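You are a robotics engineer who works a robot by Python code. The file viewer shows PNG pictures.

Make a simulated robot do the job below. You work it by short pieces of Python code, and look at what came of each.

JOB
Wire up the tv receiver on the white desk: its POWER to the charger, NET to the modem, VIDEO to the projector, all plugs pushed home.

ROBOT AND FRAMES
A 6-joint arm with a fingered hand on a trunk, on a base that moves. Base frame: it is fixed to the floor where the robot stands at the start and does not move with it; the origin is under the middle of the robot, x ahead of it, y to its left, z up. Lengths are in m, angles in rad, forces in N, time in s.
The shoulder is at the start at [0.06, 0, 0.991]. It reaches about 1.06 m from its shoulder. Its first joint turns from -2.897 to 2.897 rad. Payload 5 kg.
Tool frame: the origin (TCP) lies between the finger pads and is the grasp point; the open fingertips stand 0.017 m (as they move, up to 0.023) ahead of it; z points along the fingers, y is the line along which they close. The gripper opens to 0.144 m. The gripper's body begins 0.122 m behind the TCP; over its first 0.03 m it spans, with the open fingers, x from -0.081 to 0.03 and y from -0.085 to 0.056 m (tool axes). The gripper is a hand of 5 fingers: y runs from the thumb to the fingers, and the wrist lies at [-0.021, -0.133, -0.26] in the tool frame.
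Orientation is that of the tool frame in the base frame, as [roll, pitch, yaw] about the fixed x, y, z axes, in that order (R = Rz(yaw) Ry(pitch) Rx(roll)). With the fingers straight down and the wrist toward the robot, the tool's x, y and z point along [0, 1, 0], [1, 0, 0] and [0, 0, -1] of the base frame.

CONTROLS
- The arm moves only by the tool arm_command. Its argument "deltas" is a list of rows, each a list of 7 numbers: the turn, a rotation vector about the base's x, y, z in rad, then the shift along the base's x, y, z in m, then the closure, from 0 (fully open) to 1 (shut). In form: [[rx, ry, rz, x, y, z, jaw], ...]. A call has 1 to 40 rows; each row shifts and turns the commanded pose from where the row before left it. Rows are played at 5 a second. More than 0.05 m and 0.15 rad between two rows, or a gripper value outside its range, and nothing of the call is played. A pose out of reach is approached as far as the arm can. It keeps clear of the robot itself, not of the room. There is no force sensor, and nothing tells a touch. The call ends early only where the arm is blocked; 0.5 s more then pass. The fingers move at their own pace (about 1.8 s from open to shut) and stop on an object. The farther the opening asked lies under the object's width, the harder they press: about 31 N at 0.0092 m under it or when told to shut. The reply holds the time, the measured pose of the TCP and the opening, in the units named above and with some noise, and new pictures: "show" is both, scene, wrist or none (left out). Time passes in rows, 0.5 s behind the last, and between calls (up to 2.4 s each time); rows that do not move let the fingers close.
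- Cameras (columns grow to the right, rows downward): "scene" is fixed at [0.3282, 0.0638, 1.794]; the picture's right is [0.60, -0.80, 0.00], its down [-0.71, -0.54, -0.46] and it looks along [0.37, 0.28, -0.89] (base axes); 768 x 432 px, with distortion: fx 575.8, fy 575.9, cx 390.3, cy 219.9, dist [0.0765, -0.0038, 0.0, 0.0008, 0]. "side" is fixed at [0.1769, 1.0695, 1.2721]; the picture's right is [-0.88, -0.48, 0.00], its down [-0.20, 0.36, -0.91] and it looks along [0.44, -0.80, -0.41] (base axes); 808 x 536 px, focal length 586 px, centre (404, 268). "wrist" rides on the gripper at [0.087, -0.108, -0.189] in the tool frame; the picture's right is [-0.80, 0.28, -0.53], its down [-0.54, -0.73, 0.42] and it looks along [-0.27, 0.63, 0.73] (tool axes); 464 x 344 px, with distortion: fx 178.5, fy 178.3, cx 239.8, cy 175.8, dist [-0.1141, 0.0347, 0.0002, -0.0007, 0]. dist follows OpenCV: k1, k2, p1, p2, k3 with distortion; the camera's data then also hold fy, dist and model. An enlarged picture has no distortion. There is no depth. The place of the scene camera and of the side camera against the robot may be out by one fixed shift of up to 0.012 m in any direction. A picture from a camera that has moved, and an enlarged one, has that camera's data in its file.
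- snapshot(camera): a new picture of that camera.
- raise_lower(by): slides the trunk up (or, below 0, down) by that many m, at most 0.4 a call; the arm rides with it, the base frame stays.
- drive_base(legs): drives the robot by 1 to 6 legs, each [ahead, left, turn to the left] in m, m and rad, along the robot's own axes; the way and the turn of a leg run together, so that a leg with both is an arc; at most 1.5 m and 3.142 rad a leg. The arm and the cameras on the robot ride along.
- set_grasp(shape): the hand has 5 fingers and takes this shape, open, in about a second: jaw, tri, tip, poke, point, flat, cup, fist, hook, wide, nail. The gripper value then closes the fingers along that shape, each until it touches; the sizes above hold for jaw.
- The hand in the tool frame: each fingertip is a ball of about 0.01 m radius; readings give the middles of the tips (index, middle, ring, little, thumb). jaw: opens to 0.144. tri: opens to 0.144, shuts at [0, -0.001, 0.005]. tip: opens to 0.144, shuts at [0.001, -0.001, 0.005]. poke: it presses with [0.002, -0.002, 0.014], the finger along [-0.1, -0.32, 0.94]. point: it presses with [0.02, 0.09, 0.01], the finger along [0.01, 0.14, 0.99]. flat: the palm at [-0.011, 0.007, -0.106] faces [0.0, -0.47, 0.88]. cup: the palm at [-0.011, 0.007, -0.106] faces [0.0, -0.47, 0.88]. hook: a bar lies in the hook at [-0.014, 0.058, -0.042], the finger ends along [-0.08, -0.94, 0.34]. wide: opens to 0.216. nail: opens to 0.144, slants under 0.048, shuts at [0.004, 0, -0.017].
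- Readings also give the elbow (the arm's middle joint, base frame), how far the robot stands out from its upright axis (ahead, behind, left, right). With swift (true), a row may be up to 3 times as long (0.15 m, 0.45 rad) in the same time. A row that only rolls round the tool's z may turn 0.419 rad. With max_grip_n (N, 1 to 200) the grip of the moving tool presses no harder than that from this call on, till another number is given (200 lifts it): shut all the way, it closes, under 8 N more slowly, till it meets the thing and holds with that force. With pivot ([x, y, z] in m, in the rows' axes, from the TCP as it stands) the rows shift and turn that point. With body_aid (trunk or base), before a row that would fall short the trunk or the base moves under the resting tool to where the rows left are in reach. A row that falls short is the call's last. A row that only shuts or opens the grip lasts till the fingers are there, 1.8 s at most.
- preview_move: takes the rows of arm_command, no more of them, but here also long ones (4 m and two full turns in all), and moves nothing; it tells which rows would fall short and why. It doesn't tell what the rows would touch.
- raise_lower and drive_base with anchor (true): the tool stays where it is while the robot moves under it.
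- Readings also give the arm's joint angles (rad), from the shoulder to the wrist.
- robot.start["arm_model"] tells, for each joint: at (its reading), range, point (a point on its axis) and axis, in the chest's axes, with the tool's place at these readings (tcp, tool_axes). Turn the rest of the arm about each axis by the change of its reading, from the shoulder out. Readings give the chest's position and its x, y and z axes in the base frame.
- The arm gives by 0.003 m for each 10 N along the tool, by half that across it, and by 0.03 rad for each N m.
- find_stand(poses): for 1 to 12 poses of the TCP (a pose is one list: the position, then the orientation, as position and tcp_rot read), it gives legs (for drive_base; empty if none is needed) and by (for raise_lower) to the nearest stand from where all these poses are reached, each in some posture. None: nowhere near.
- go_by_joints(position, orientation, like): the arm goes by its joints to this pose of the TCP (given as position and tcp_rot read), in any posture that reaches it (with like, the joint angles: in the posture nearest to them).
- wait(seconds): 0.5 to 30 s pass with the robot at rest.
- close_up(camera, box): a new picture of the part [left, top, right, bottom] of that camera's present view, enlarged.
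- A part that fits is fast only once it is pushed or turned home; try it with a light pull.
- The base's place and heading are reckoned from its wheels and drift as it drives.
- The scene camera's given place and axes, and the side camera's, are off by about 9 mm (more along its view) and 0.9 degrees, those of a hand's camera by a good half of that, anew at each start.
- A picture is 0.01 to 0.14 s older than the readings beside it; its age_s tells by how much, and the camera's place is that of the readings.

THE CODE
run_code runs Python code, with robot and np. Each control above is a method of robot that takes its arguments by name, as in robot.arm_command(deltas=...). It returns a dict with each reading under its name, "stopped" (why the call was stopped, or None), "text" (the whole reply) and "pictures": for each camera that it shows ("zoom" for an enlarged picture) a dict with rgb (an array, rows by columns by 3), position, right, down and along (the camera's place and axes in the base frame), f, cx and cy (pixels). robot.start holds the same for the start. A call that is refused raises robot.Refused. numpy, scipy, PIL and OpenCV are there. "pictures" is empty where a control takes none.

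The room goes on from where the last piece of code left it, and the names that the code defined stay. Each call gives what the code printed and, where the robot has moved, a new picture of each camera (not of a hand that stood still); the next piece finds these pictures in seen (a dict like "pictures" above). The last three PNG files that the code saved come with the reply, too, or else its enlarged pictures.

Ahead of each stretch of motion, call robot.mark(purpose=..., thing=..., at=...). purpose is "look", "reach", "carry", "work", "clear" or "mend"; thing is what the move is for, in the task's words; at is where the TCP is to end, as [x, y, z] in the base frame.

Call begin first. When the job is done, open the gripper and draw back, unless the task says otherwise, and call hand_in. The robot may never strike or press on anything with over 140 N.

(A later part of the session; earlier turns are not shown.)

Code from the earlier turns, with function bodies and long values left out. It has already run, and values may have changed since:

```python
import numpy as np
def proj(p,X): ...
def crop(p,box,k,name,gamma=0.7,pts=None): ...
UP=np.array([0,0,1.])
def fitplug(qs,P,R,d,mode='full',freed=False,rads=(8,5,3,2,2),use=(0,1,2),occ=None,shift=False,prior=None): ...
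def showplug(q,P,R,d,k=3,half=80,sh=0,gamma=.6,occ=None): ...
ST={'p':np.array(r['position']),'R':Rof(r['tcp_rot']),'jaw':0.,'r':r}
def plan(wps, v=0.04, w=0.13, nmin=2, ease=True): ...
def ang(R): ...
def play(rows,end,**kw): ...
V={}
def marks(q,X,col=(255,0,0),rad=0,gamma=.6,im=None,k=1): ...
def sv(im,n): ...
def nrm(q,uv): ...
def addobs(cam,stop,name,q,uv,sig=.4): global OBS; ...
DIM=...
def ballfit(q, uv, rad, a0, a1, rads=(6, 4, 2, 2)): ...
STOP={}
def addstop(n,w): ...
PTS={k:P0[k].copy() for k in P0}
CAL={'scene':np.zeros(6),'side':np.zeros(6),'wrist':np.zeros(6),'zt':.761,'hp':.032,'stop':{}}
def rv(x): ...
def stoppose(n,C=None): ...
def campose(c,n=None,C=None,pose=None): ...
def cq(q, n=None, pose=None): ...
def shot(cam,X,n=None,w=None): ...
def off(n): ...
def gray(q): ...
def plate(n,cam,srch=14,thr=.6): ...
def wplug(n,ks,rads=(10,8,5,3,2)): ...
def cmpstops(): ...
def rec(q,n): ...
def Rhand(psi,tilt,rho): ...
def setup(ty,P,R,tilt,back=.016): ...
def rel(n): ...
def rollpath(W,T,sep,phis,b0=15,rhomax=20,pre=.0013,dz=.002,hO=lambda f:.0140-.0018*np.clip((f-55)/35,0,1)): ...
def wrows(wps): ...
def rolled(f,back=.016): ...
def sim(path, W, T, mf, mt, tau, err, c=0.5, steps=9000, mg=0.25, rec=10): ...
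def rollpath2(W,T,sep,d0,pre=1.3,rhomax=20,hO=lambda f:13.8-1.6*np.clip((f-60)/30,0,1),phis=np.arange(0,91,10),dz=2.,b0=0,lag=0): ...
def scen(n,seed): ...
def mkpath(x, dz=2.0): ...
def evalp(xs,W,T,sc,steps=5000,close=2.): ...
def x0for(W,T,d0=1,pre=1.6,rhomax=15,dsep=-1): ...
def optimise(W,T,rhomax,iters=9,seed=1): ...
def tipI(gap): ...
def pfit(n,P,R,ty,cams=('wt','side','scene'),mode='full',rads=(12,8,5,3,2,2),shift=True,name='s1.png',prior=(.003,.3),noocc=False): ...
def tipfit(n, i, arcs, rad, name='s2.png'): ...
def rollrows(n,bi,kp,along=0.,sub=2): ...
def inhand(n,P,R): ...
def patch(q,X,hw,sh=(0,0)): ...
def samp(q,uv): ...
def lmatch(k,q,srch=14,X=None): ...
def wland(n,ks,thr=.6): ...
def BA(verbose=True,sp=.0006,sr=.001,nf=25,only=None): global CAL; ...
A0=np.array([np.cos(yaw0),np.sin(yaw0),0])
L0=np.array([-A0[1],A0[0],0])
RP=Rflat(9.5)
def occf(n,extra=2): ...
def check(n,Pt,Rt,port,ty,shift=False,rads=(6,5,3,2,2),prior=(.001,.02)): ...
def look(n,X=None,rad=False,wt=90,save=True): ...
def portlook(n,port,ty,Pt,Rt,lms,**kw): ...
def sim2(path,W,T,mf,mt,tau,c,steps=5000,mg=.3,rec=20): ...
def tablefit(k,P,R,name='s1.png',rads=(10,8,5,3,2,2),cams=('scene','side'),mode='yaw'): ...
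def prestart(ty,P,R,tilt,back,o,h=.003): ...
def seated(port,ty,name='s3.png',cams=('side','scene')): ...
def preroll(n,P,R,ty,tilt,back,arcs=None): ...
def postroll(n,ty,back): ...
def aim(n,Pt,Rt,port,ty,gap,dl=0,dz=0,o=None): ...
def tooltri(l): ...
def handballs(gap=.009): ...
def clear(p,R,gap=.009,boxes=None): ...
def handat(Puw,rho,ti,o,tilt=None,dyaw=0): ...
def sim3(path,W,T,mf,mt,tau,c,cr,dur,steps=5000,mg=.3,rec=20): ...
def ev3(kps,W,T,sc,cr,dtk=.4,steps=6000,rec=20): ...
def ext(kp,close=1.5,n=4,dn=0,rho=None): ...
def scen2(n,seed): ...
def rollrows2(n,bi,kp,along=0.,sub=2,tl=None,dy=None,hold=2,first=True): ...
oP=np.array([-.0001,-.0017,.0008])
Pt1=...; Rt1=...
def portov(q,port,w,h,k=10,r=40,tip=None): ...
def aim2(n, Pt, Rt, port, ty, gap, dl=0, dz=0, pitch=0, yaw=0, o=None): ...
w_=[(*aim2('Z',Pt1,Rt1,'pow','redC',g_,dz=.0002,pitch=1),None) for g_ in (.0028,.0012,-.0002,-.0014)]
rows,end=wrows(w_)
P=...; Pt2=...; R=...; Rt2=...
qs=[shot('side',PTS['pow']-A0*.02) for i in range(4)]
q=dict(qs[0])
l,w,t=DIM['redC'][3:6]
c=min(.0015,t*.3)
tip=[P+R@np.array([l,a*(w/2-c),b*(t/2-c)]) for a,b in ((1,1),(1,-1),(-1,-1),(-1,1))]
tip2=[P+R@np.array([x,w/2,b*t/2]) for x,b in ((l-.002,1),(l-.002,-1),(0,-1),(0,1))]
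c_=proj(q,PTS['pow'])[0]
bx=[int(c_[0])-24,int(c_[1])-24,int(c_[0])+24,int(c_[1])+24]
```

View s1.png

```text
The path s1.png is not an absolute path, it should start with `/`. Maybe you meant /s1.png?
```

```python
import os; print(os.getcwd())
im=np.hstack([crop(q,bx,13,None,.45),portov(q,'pow',.0105,.0048,13,24,tip),portov(q,'pow',.0105,.0048,13,24,tip2)]);print(im.shape);sv(im,'s1.png')
```

```text
/workdir/runs/start0
(624, 1872, 3)
at 71 s; pictures: s1.png
```

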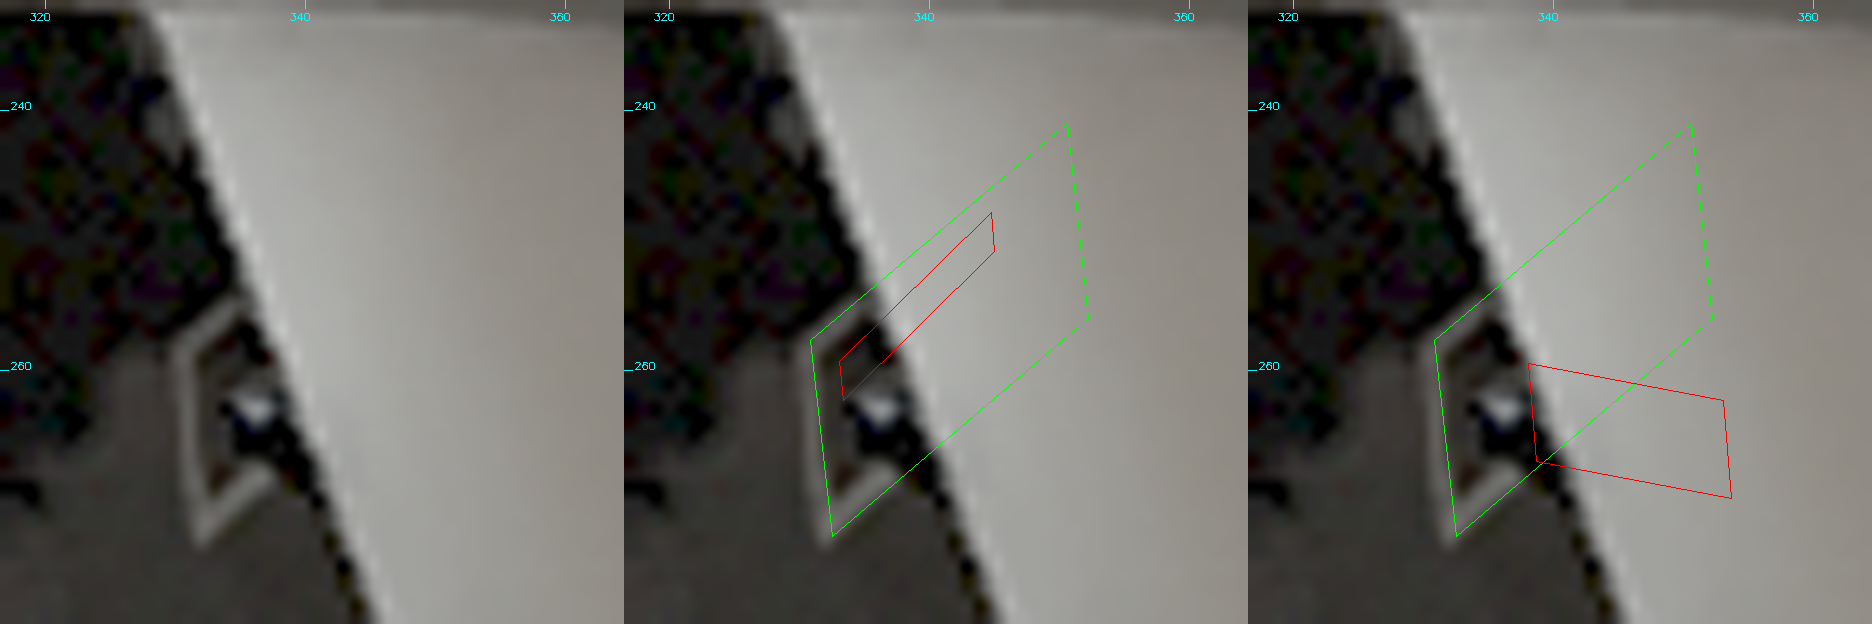

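```python
def pushrows(steps,jaw=None):
    # steps: cumulative (in,left,up mm, yaw, tilt deg) from the present command, turning about the pinch
    p0,R0=ST['p'].copy(),ST['R'].copy();c=np.array([.001,0,.005]);w=[]
    for a,l,u,y,t in steps:
        R=rv(UP*np.radians(y))@rv(-L0*np.radians(t))@R0;w.append((p0+R0@c-R@c+RP@np.array([a,l,u])*1e-3,R,jaw))
    return wrows(w)
rows,end=pushrows([(0,.1,-.4,-2.5,0),(1.2,.2,-.6,-4,0),(2.4,.3,-.7,-5,0),(3.3,.3,-.7,-5.5,0)],1.)
robot.mark(purpose='work',thing='small red plug into POWER',at=[float(x) for x in end[0]])
play(rows,end,max_grip_n=15)
p,Rh=stoppose('AA')
Pt3,Rt3,P,R=portlook('AB','pow','redC',Pt2,rv([0,0,-np.radians(3)])@Rt2,['t_tv','t_rec','t_ver','t_pro','t_tor'],rads=(8,6,4,3,2,2),prior=(.002,.08))
```

```text
t 72.2 rows 4 pos [0.787, 0.4062, 0.8031] err mm [ 0.4 -1.4  1.5] rot err deg [-0.16  0.28 -0.03] open 0.0071 
 tips [0.002, 0.0077, 0.0047] [-0.0012, -0.0088, 0.0025] q [-0.206, 0.681, 0.0, 1.131, -1.098, 1.712, 1.374]
stop AB cmd [0.7866 0.4076 0.8016] read-cmd [ 0.4 -1.4  1.5] cam-cmd [-0.4 -1.6  1.4] rot read [-0.16  0.28 -0.03] cam [-0.01  0.14  0.03]
plate AB scene [ 4.61 -0.16] 0.96
AB t_tv 0.88 [-1.2  6.7]
AB t_rec 0.95 [-1.1  5.8]
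AB t_ver 0.98 [-0.8  5.1]
AB t_pro 0.98 [-0.2  4.2]
AB t_tor 0.93 [-0.1  3.9]
true-cmd (in,left,up) [-0.1 -1.5  1.3]
front [0.8047 0.4092 0.7943] yaw/pitch/roll [10.3   1.2  -1.01] mid height 0.0332 e 0.11 shifts [[0.0, 0.0], [0.0, 0.0]]
in hand: front [17.4 -2.1  9.8] angles [ 9.47 -2.78 -4.87] tips in plug frame [array([-17.1,  -7.5,   3.7]), array([-17.6,   9.1,   7.3])]
tip against port (in, left, up) mm [5.26 0.26 1.55] body front [-1.41  0.17  1.41] angles [ 0.8   1.2  -1.01]
at 73 s; pictures: scene, wrist, side, s1.png, s2.png, s3.png
```

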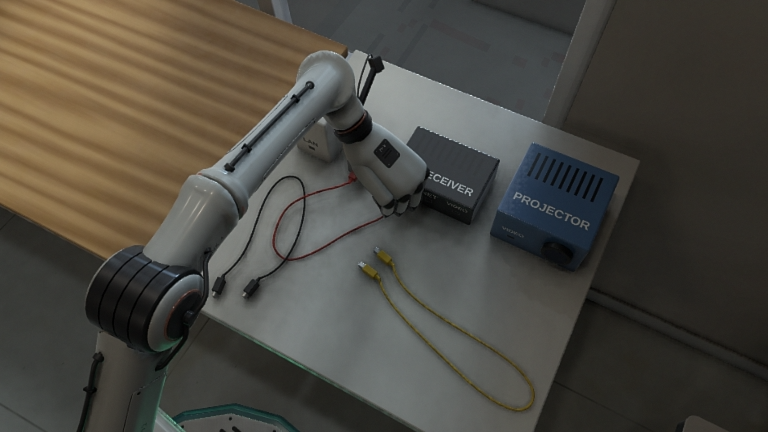

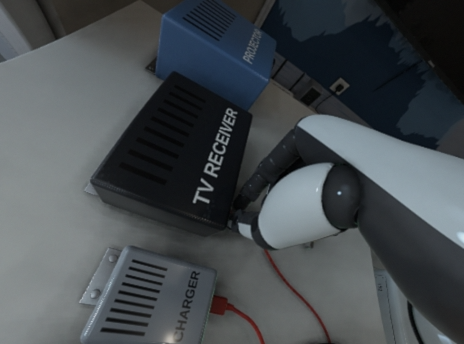

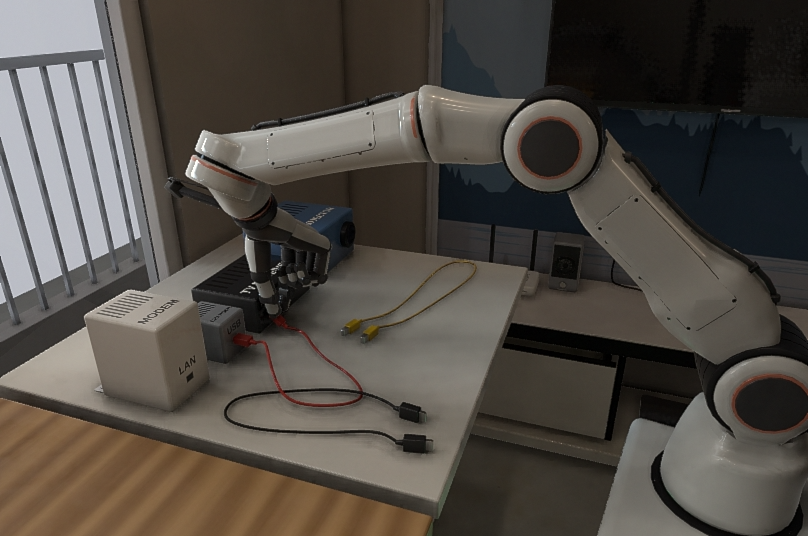

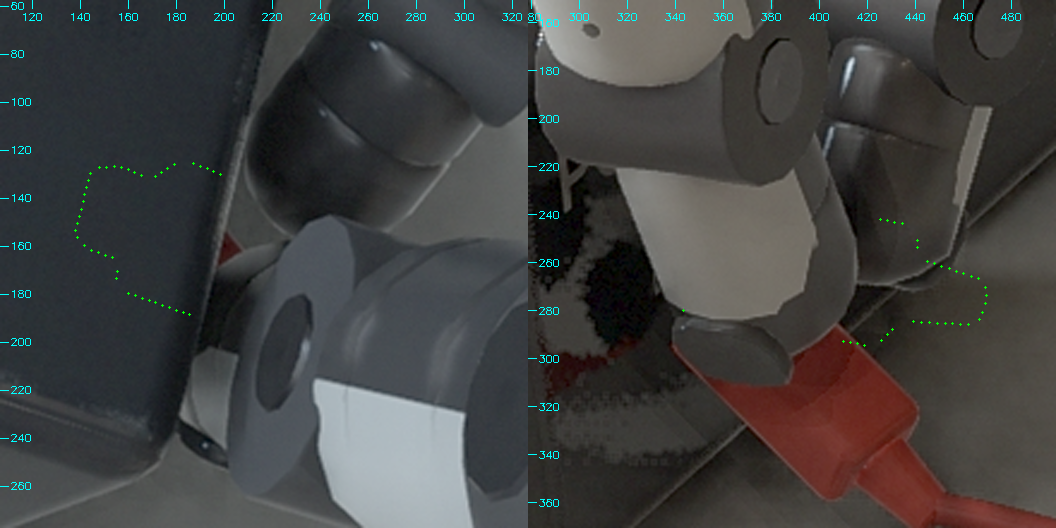

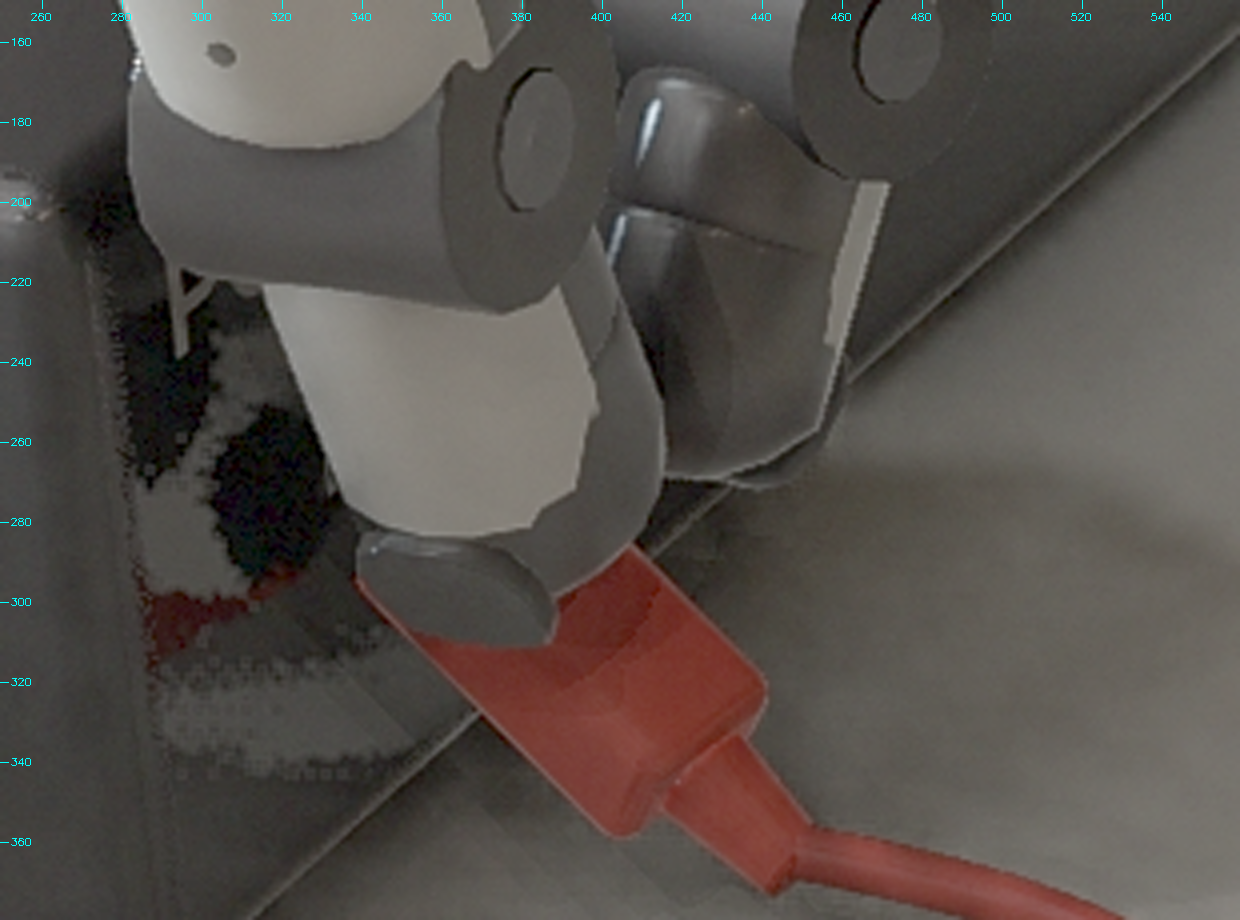

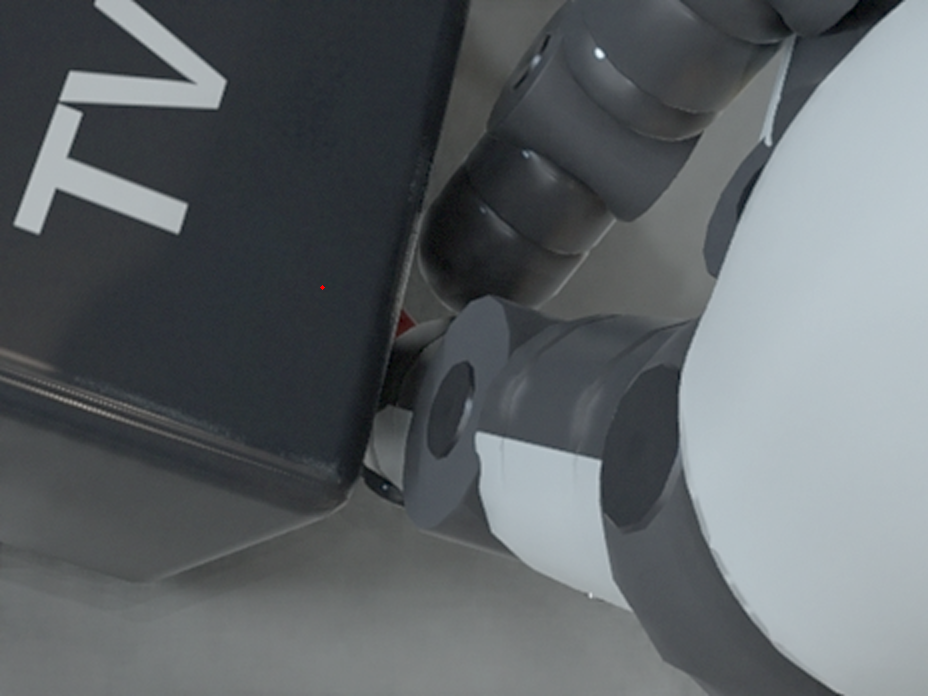

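```python
D=look('AC',X=PTS['pow']-A0*.02-UP*.01,save=False)
sv(crop(cq(D['side']),[250,130,560,400],4,None,.5),'s2.png');sv(marks(D['scene'],PTS['pow'],k=1.5),'s3.png')
for pit,rl in ((35,0),):
    R0=rv(-L0*np.radians(pit))@RP;P0_=PTS['pow']-R0[:,0]*.0067
    P,R=pfit('AC',P0_,R0,'redC',cams=('side','scene'),rads=(14,10,8,5,3,2,2),shift=False,prior=(.004,.4))
    print((RP.T@(P+R[:,0]*.0067-PTS['pow'])*1e3).round(1),ang(RP.T@R))
```

```text
stop AC cmd [0.7866 0.4076 0.8016] read-cmd [ 0.4 -1.4  1.5] cam-cmd [-0.4 -1.6  1.1] rot read [-0.16  0.28 -0.03] cam [0.   0.14 0.04]
front [0.797  0.4143 0.792 ] yaw/pitch/roll [ 29.11  51.29 -12.93] mid height 0.0203 e 0.27 shifts [[0.0, 0.0], [0.0, 0.0]]
[-4.2  7.9  4.4] [ 19.61  51.29 -12.93]
at 73 s; pictures: s2.png, s3.png, s1.png
```

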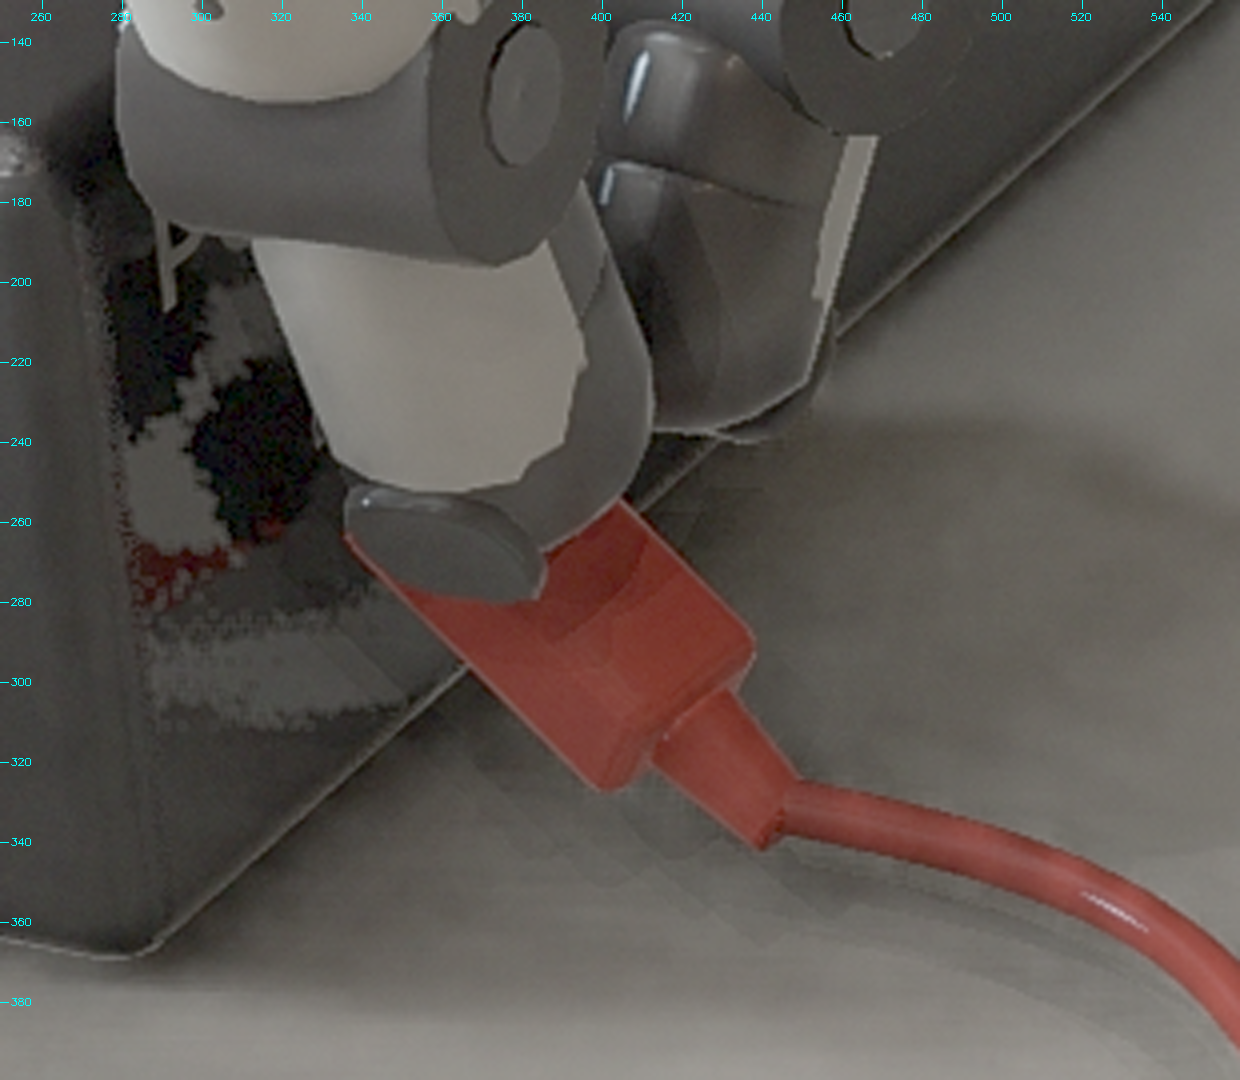

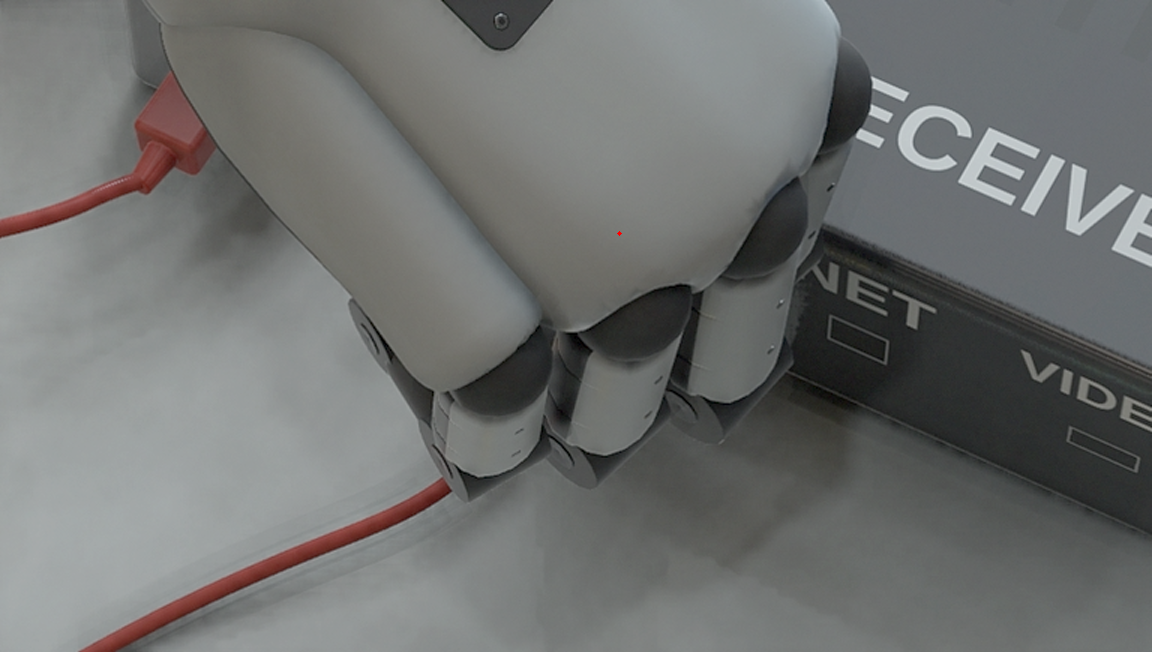

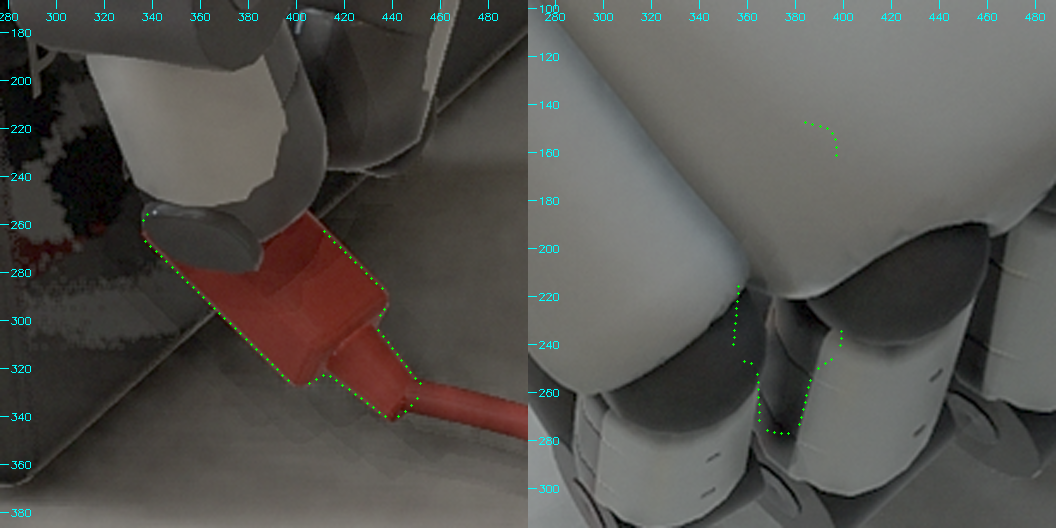

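```python
def lowest(p,R,gap):
    return sorted([(round((p+R@c)[2]*1e3-r_*1e3-CAL['zt']*1e3,1),nm,(p+R@c).round(3).tolist()) for nm,c,r_ in handballs(gap)])[:40]
cm=np.array([.001,0,.005])
R1=Rhand(9.5+8,32,2);X1=PTS['pow']+RP@np.array([-.026,-.002,-.001]);p1=X1-R1@cm-oP
print(clear(p1+oP,R1,.026));print([x for x in lowest(p1+oP-UP*.016,R1,.026) if x[1][:4]=='curl'][:3])
Rm=Rhand(7,14,-2);pm=PTS['pow']+RP@np.array([-.025,-.001,.005])-Rm@cm-oP
rows,end=plan([(pm,Rm,1-.014/.144),(p1,R1,1-.026/.144)],v=.012,w=.13);print(len(rows))
rows[0,6]=1-.008/.144;rows[1:,6]=end[2]
pp=ST['p'].copy();RR=ST['R'].copy()
for a in rows:
    pp=pp+a[3:6];RR=rv(a[:3])@RR;print((RP.T@(pp+oP+RR@cm-PTS['pow'])*1e3).round(1),clear(pp+oP,RR,(1-a[6])*.144)[:2])
print(robot.preview_move(deltas=rows.tolist())['text'][:200])
```

```text
[(np.float64(11.5), 'index', 'rcv'), (np.float64(15.5), 'index2', 'rcv'), (np.float64(18.3), 'thumb', 'rcv')]
[(np.float64(14.4), 'curl', [0.705, 0.361, 0.788]), (np.float64(18.7), 'curl', [0.717, 0.362, 0.793]), (np.float64(23.0), 'curl', [0.729, 0.363, 0.797])]
8
[-19.4  -0.    4.7] [(np.float64(3.6), 'thumbIP', 'rcv'), (np.float64(6.0), 'thumb', 'rcv')]
[-21.8  -0.4   4.8] [(np.float64(7.9), 'thumb', 'rcv'), (np.float64(8.1), 'thumbIP', 'rcv')]
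[-24.6  -0.8   4.9] [(np.float64(11.9), 'thumb', 'rcv'), (np.float64(14.7), 'index', 'rcv')]
[-25.5  -1.3   4.8] [(np.float64(14.2), 'thumb', 'rcv'), (np.float64(14.3), 'index', 'rcv')]
[-26.   -1.7   3.3] [(np.float64(13.5), 'index', 'rcv'), (np.float64(16.1), 'index2', 'rcv')]
[-26.1  -2.    1.2] [(np.float64(12.5), 'index', 'rcv'), (np.float64(15.9), 'index2', 'rcv')]
[-26.1  -2.   -0.4] [(np.float64(11.8), 'index', 'rcv'), (np.float64(15.7), 'index2', 'rcv')]
[-26.  -2.  -1.] [(np.float64(11.5), 'index', 'rcv'), (np.float64(15.5), 'index2', 'rcv')]
every row is in reach
fingertips at the last pose, as now bent (base frame): [[0.786, 0.391, 0.792], [0.731, 0.395, 0.845], [0.705, 0.392, 0.843], [0.686, 0.388, 0.842], [0.776, 0.413, 0.792]]
at 73 s; pictures: scene, wrist, side
```

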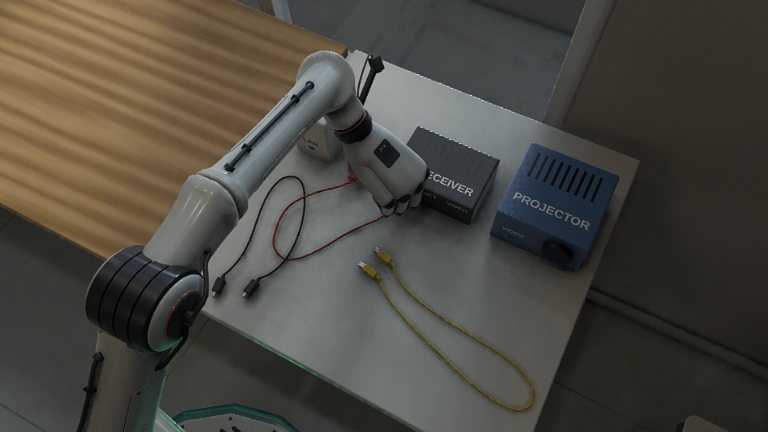

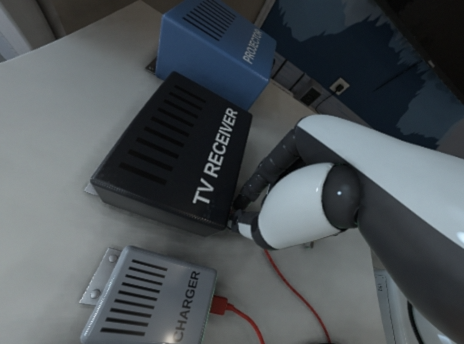

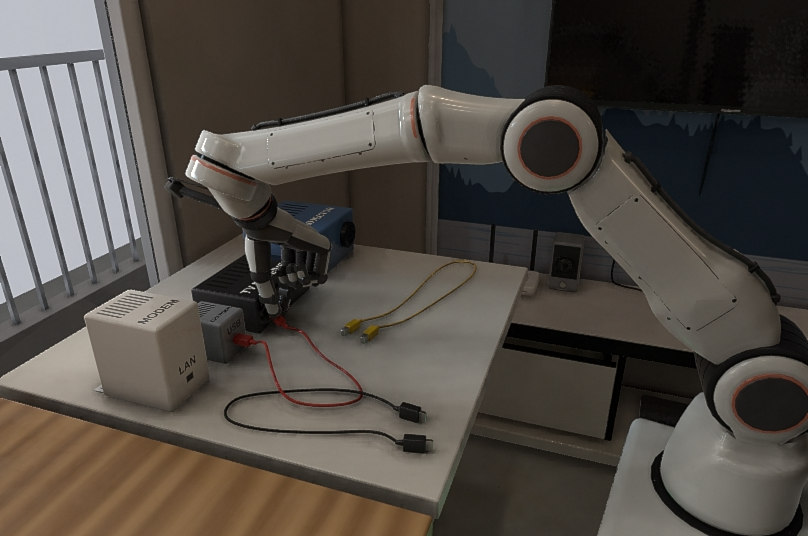

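```python
R1=Rhand(9.5+4,31,2);X1=PTS['pow']+RP@np.array([-.026,-.001,.000]);p1=X1-R1@cm-oP
Rm=Rhand(5.5,14,-2);pm=PTS['pow']+RP@np.array([-.025,-.0005,.006])-Rm@cm-oP
rows,end=plan([(pm,Rm,1-.014/.144),(p1,R1,1-.025/.144)],v=.012,w=.13)
rows[0,6]=1-.008/.144;rows[1:,6]=end[2]
robot.mark(purpose='mend',thing='small red plug that slid out at the POWER port',at=[float(x) for x in p1])
play(rows,end,max_grip_n=15)
D=look('AD',X=PTS['pow']-A0*.018-UP*.012,rad=True)
```

```text
t 74.5 rows 8 pos [0.7767, 0.4034, 0.7962] err mm [-0.6 -1.6  0.3] rot err deg [ 0.12 -0.05  0.26] open 0.0254 
 tips [0.0011, 0.0218, 0.0059] [0.0004, -0.0241, 0.0044] q [-0.239, 0.319, 0.0, 1.852, -1.342, 0.902, 2.271]
stop AD cmd [0.7773 0.405  0.7959] read-cmd [-0.6 -1.6  0.3] cam-cmd [-0.1 -1.9  2.7] rot read [ 0.12 -0.05  0.26] cam [0.14 0.02 0.27]
at 75 s; pictures: scene, wrist, side, s1.png, s2.png, s3.png
```

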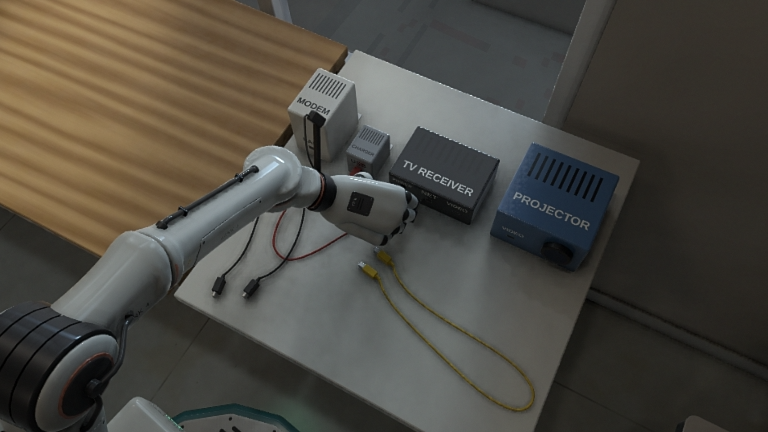

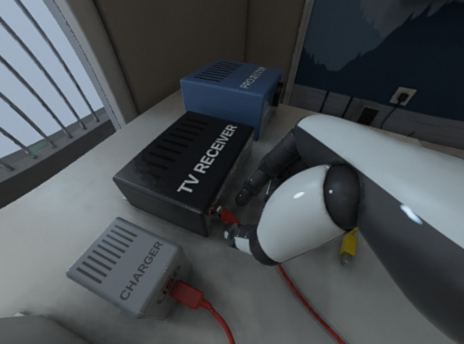

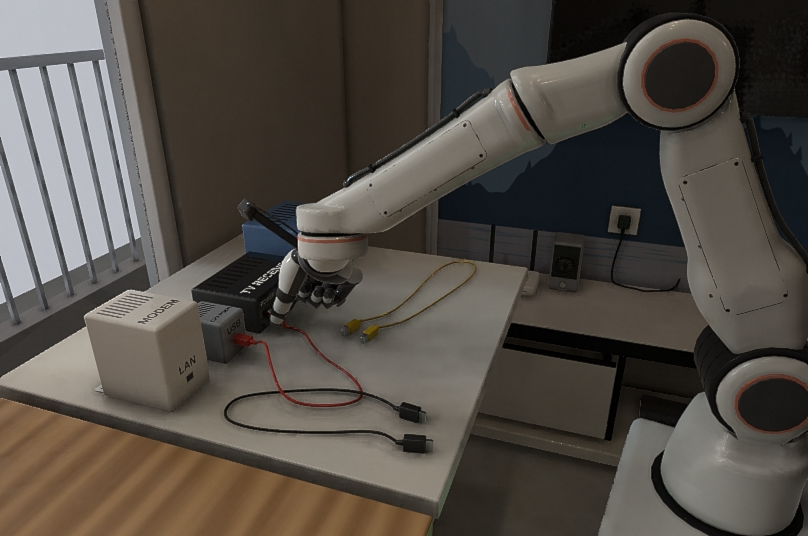

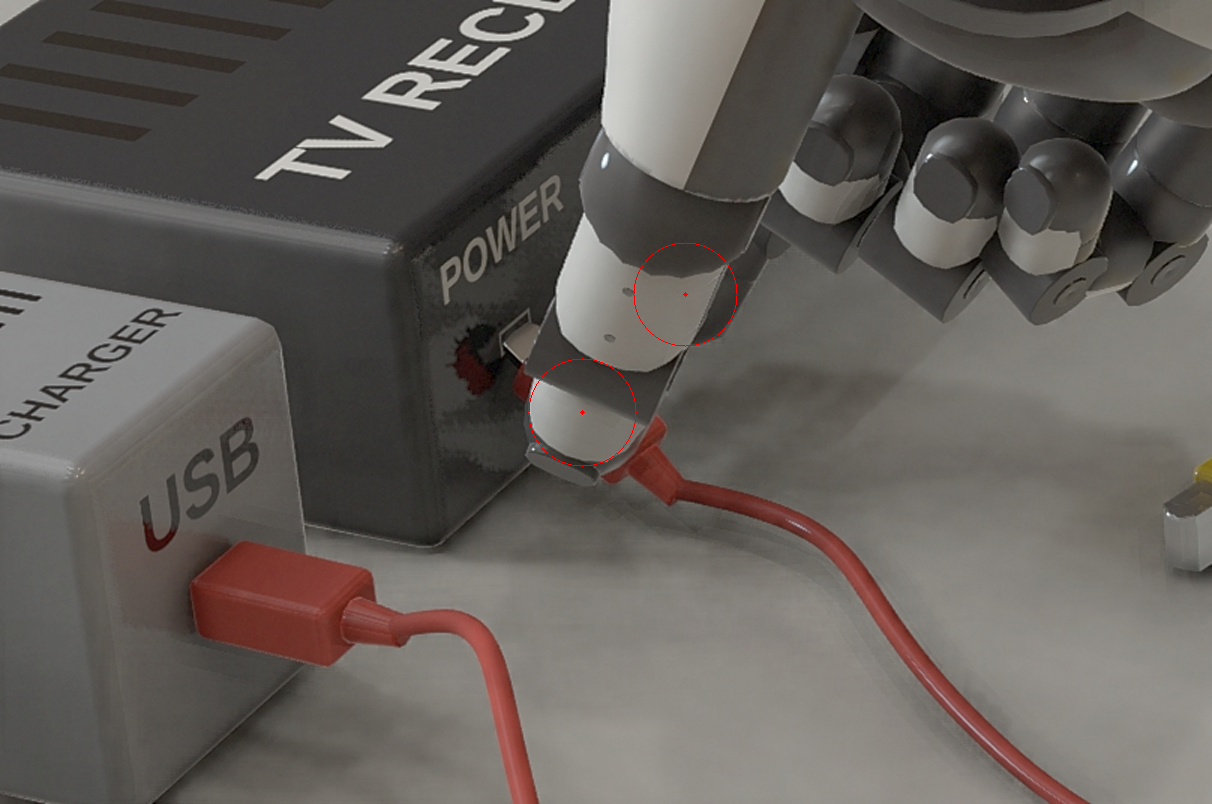

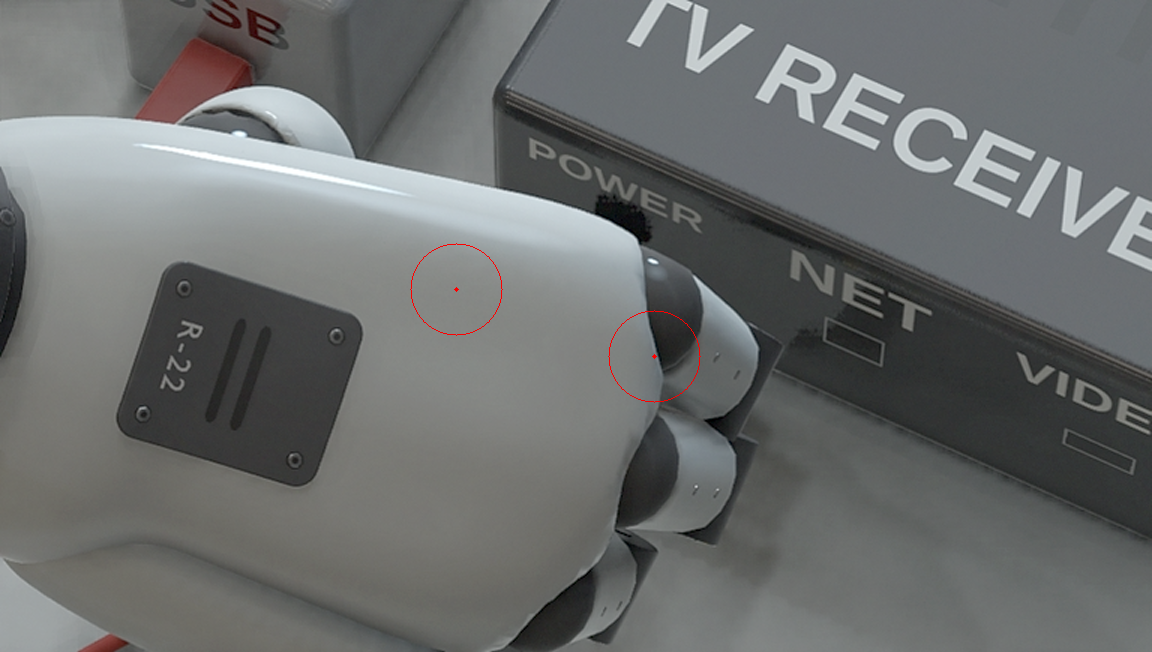

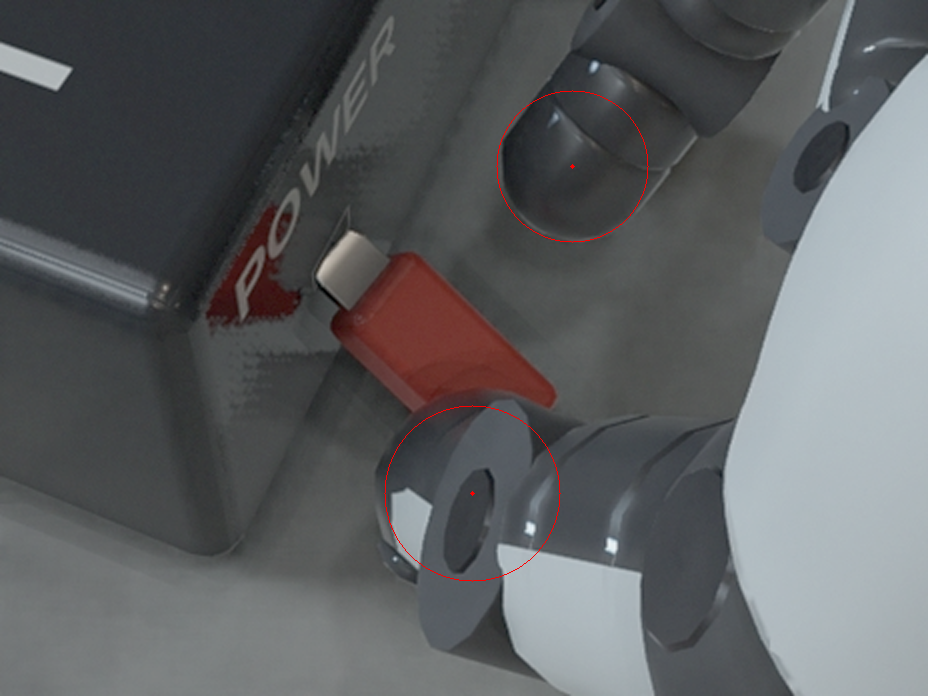

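```python
wland('AD',['t_tv','t_rec','t_ver','t_pro','t_tor'],.6);plate('AD','scene');BA(False,nf=10)
print('true-cmd',(RP.T@(stoppose('AD')[0]-STOP['AD']['cp'])*1e3).round(1))
R0=R.copy();P0_=PTS['pow']+UP*.001-R0[:,0]*.0067
P,R=pfit('AD',P0_,R0,'redC',cams=('wt','side'),rads=(12,8,5,3,2,2),shift=False,prior=(.004,.4))
print((RP.T@(P+R[:,0]*.0067-PTS['pow'])*1e3).round(1),ang(RP.T@R),(RP.T@R).round(2))
qa=cq(V['AC']['side'],'AC');sv(showplug(qa,P,R,DIM['redC'],3,110),'s2.png')
sv(np.hstack([portov(cq(V['AD']['wt'],'AD'),'pow',.0105,.0048,8,40),portov(cq(V['AD']['side'],'AD'),'pow',.0105,.0048,8,40)]),'s3.png')
```

```text
AD t_tv 0.94 [-2.2  1.1]
AD t_rec 0.98 [-1.6  0.4]
AD t_ver 0.99 [-1.1  0.2]
AD t_pro 0.95 [-0.5 -0.5]
AD t_tor 0.89 [-0.1 -0.5]
plate AD scene [2.89 2.92] 0.95
true-cmd [-0.3 -1.5  1.4]
front [0.7991 0.4114 0.7922] yaw/pitch/roll [ 3.22 39.84 -4.7 ] mid height 0.0225 e 0.22 shifts [[0.0, 0.0], [0.0, 0.0]]
[-1.4  2.8  3.7] [-6.28 39.84 -4.7 ] [[ 0.76  0.18 -0.62]
 [-0.08  0.98  0.18]
 [ 0.64 -0.08  0.76]]
at 75 s; pictures: s1.png, s2.png, s3.png
```

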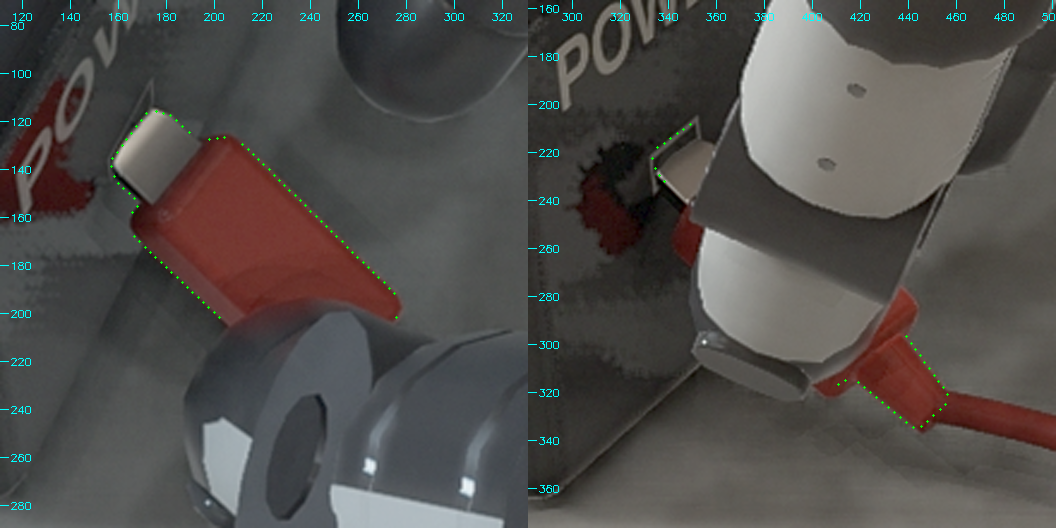

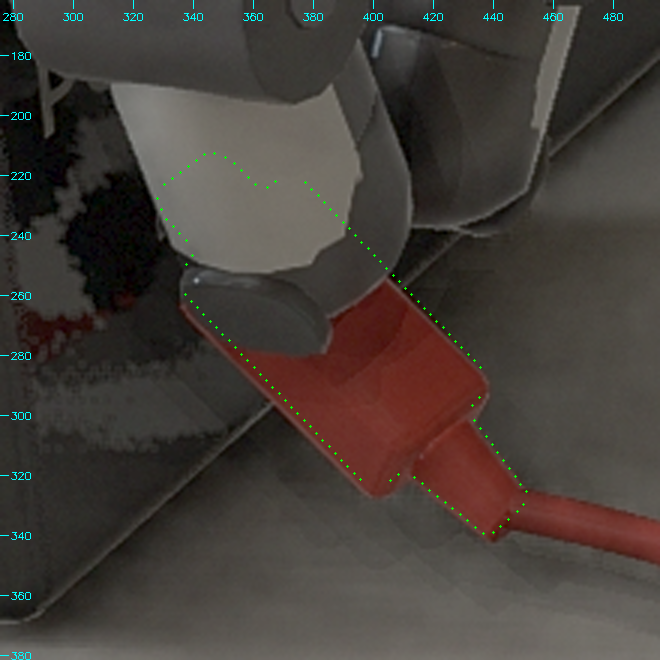

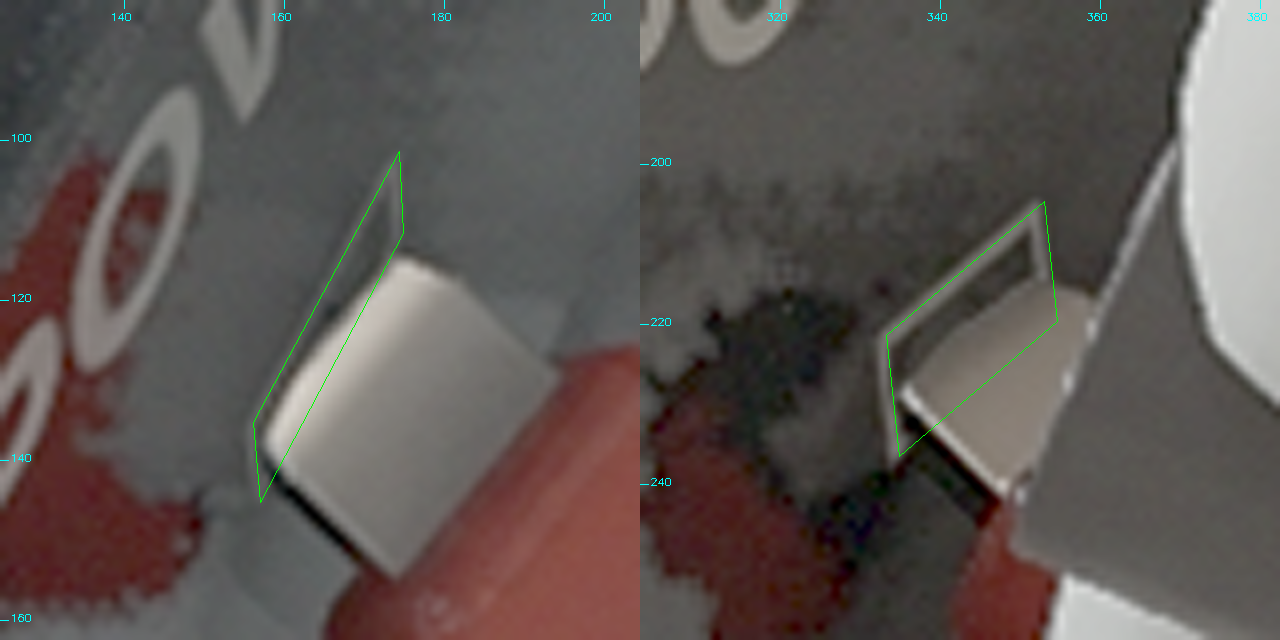

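```python
qw=cq(V['AD']['wt'],'AD');qa=cq(V['AC']['side'],'AC');ow=occf('AD');oa=occf('AC',4)
oc=lambda q,x:(ow if q['cam']=='wrist' else oa)(q,x)
P2,R2=P+RP@np.array([.001,-.002,-.003]),R
P2,R2,d,sh,e=fitplug([qw,qa],P2,R2,DIM['redC'],'full',rads=(6,4,3,2,2,2),occ=oc,prior=(.01,.5),use=(0,2))
print((RP.T@(P2+R2[:,0]*.0067-PTS['pow'])*1e3).round(1),ang(RP.T@R2),e)
sv(np.hstack([showplug(q,P2,R2,DIM['redC'],4,80,occ=oc) for q in (qw,qa,cq(V['AD']['side'],'AD'))]),'s1.png')
```

```text
[ 0.8 -0.2 -1. ] [-11.18  32.2    0.16] 0.24681980555020644
at 75 s; pictures: s1.png
```

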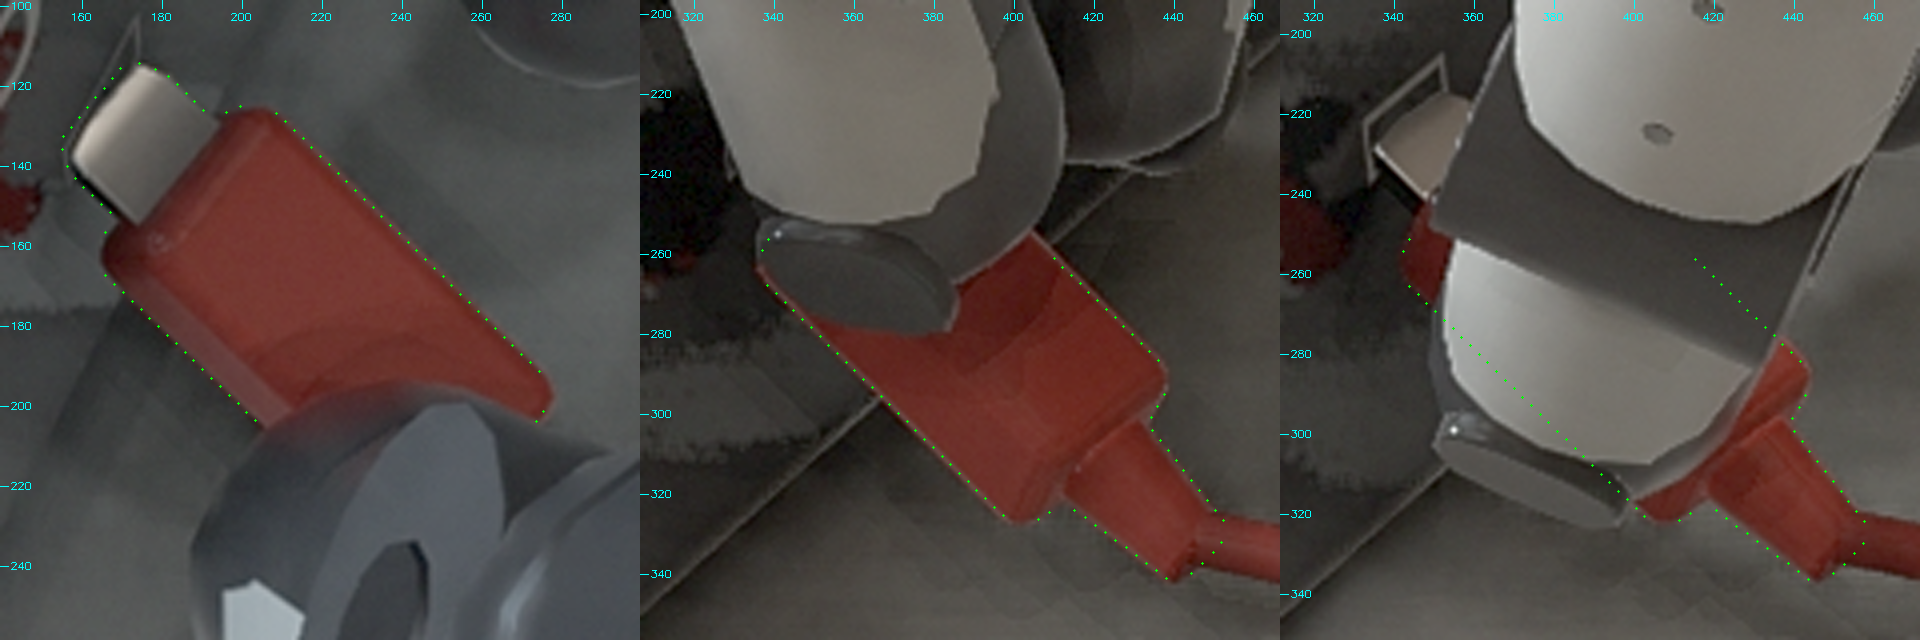

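```python
Pp,Rp=P2.copy(),R2.copy()
oA=stoppose('AD')[0]-STOP['AD']['cp'];oA=.5*(oA+RP@np.array([-.0006,-.0015,.001]))
Rg=Rp@Rhand(0,1.5,2.7);Xg=Pp-Rp[:,0]*.0195-Rp[:,2]*.0003;cg=np.array([.0008,-.0003,.0048]);pg=Xg-Rg@cg-oA
print(ang(Rg),(RP.T@(Xg-PTS['pow'])*1e3).round(1),clear(pg+oA,Rg,.025),[x for x in lowest(pg+oA,Rg,.025) if x[1][:4]=='curl'][:1])
pm=pg+Rp[:,2]*.009
rows,end=plan([(pm,Rg,None),(pg,Rg,None)],v=.007,w=.1,ease=False)
pp=ST['p'].copy();RR=ST['R'].copy()
for a in rows:
    pp=pp+a[3:6];RR=rv(a[:3])@RR;print([(Rp.T@(pp+oA+RR@STOP['AD']['tips'][i]-Pp)*1e3).round(1) for i in (0,4)])
print(robot.preview_move(deltas=rows.tolist())['text'][:30])
```

```text
[-1.6  33.7   2.13] [-20.8   4.1 -15.3] [(np.float64(4.6), 'thumb', 'rcv'), (np.float64(13.9), 'index', 'rcv'), (np.float64(18.5), 'thumbIP', 'rcv')] [(np.float64(13.5), 'curl', [0.699, 0.396, 0.787])]
[array([-11.7, -24.5,  12.1]), array([-20.2,  20.4,  16.4])]
[array([-14.5, -22.9,  11.1]), array([-19.9,  22.7,  13.4])]
[array([-17.6, -22.1,   9.5]), array([-19.9,  23.8,   9.8])]
[array([-19.6, -22.1,   6.3]), array([-20.4,  23.8,   5.7])]
[array([-19.2, -22.1,  -0.3]), array([-19.9,  23.8,  -1. ])]
every row is in reach
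fingerti
at 75 s; pictures: scene, wrist, side
```

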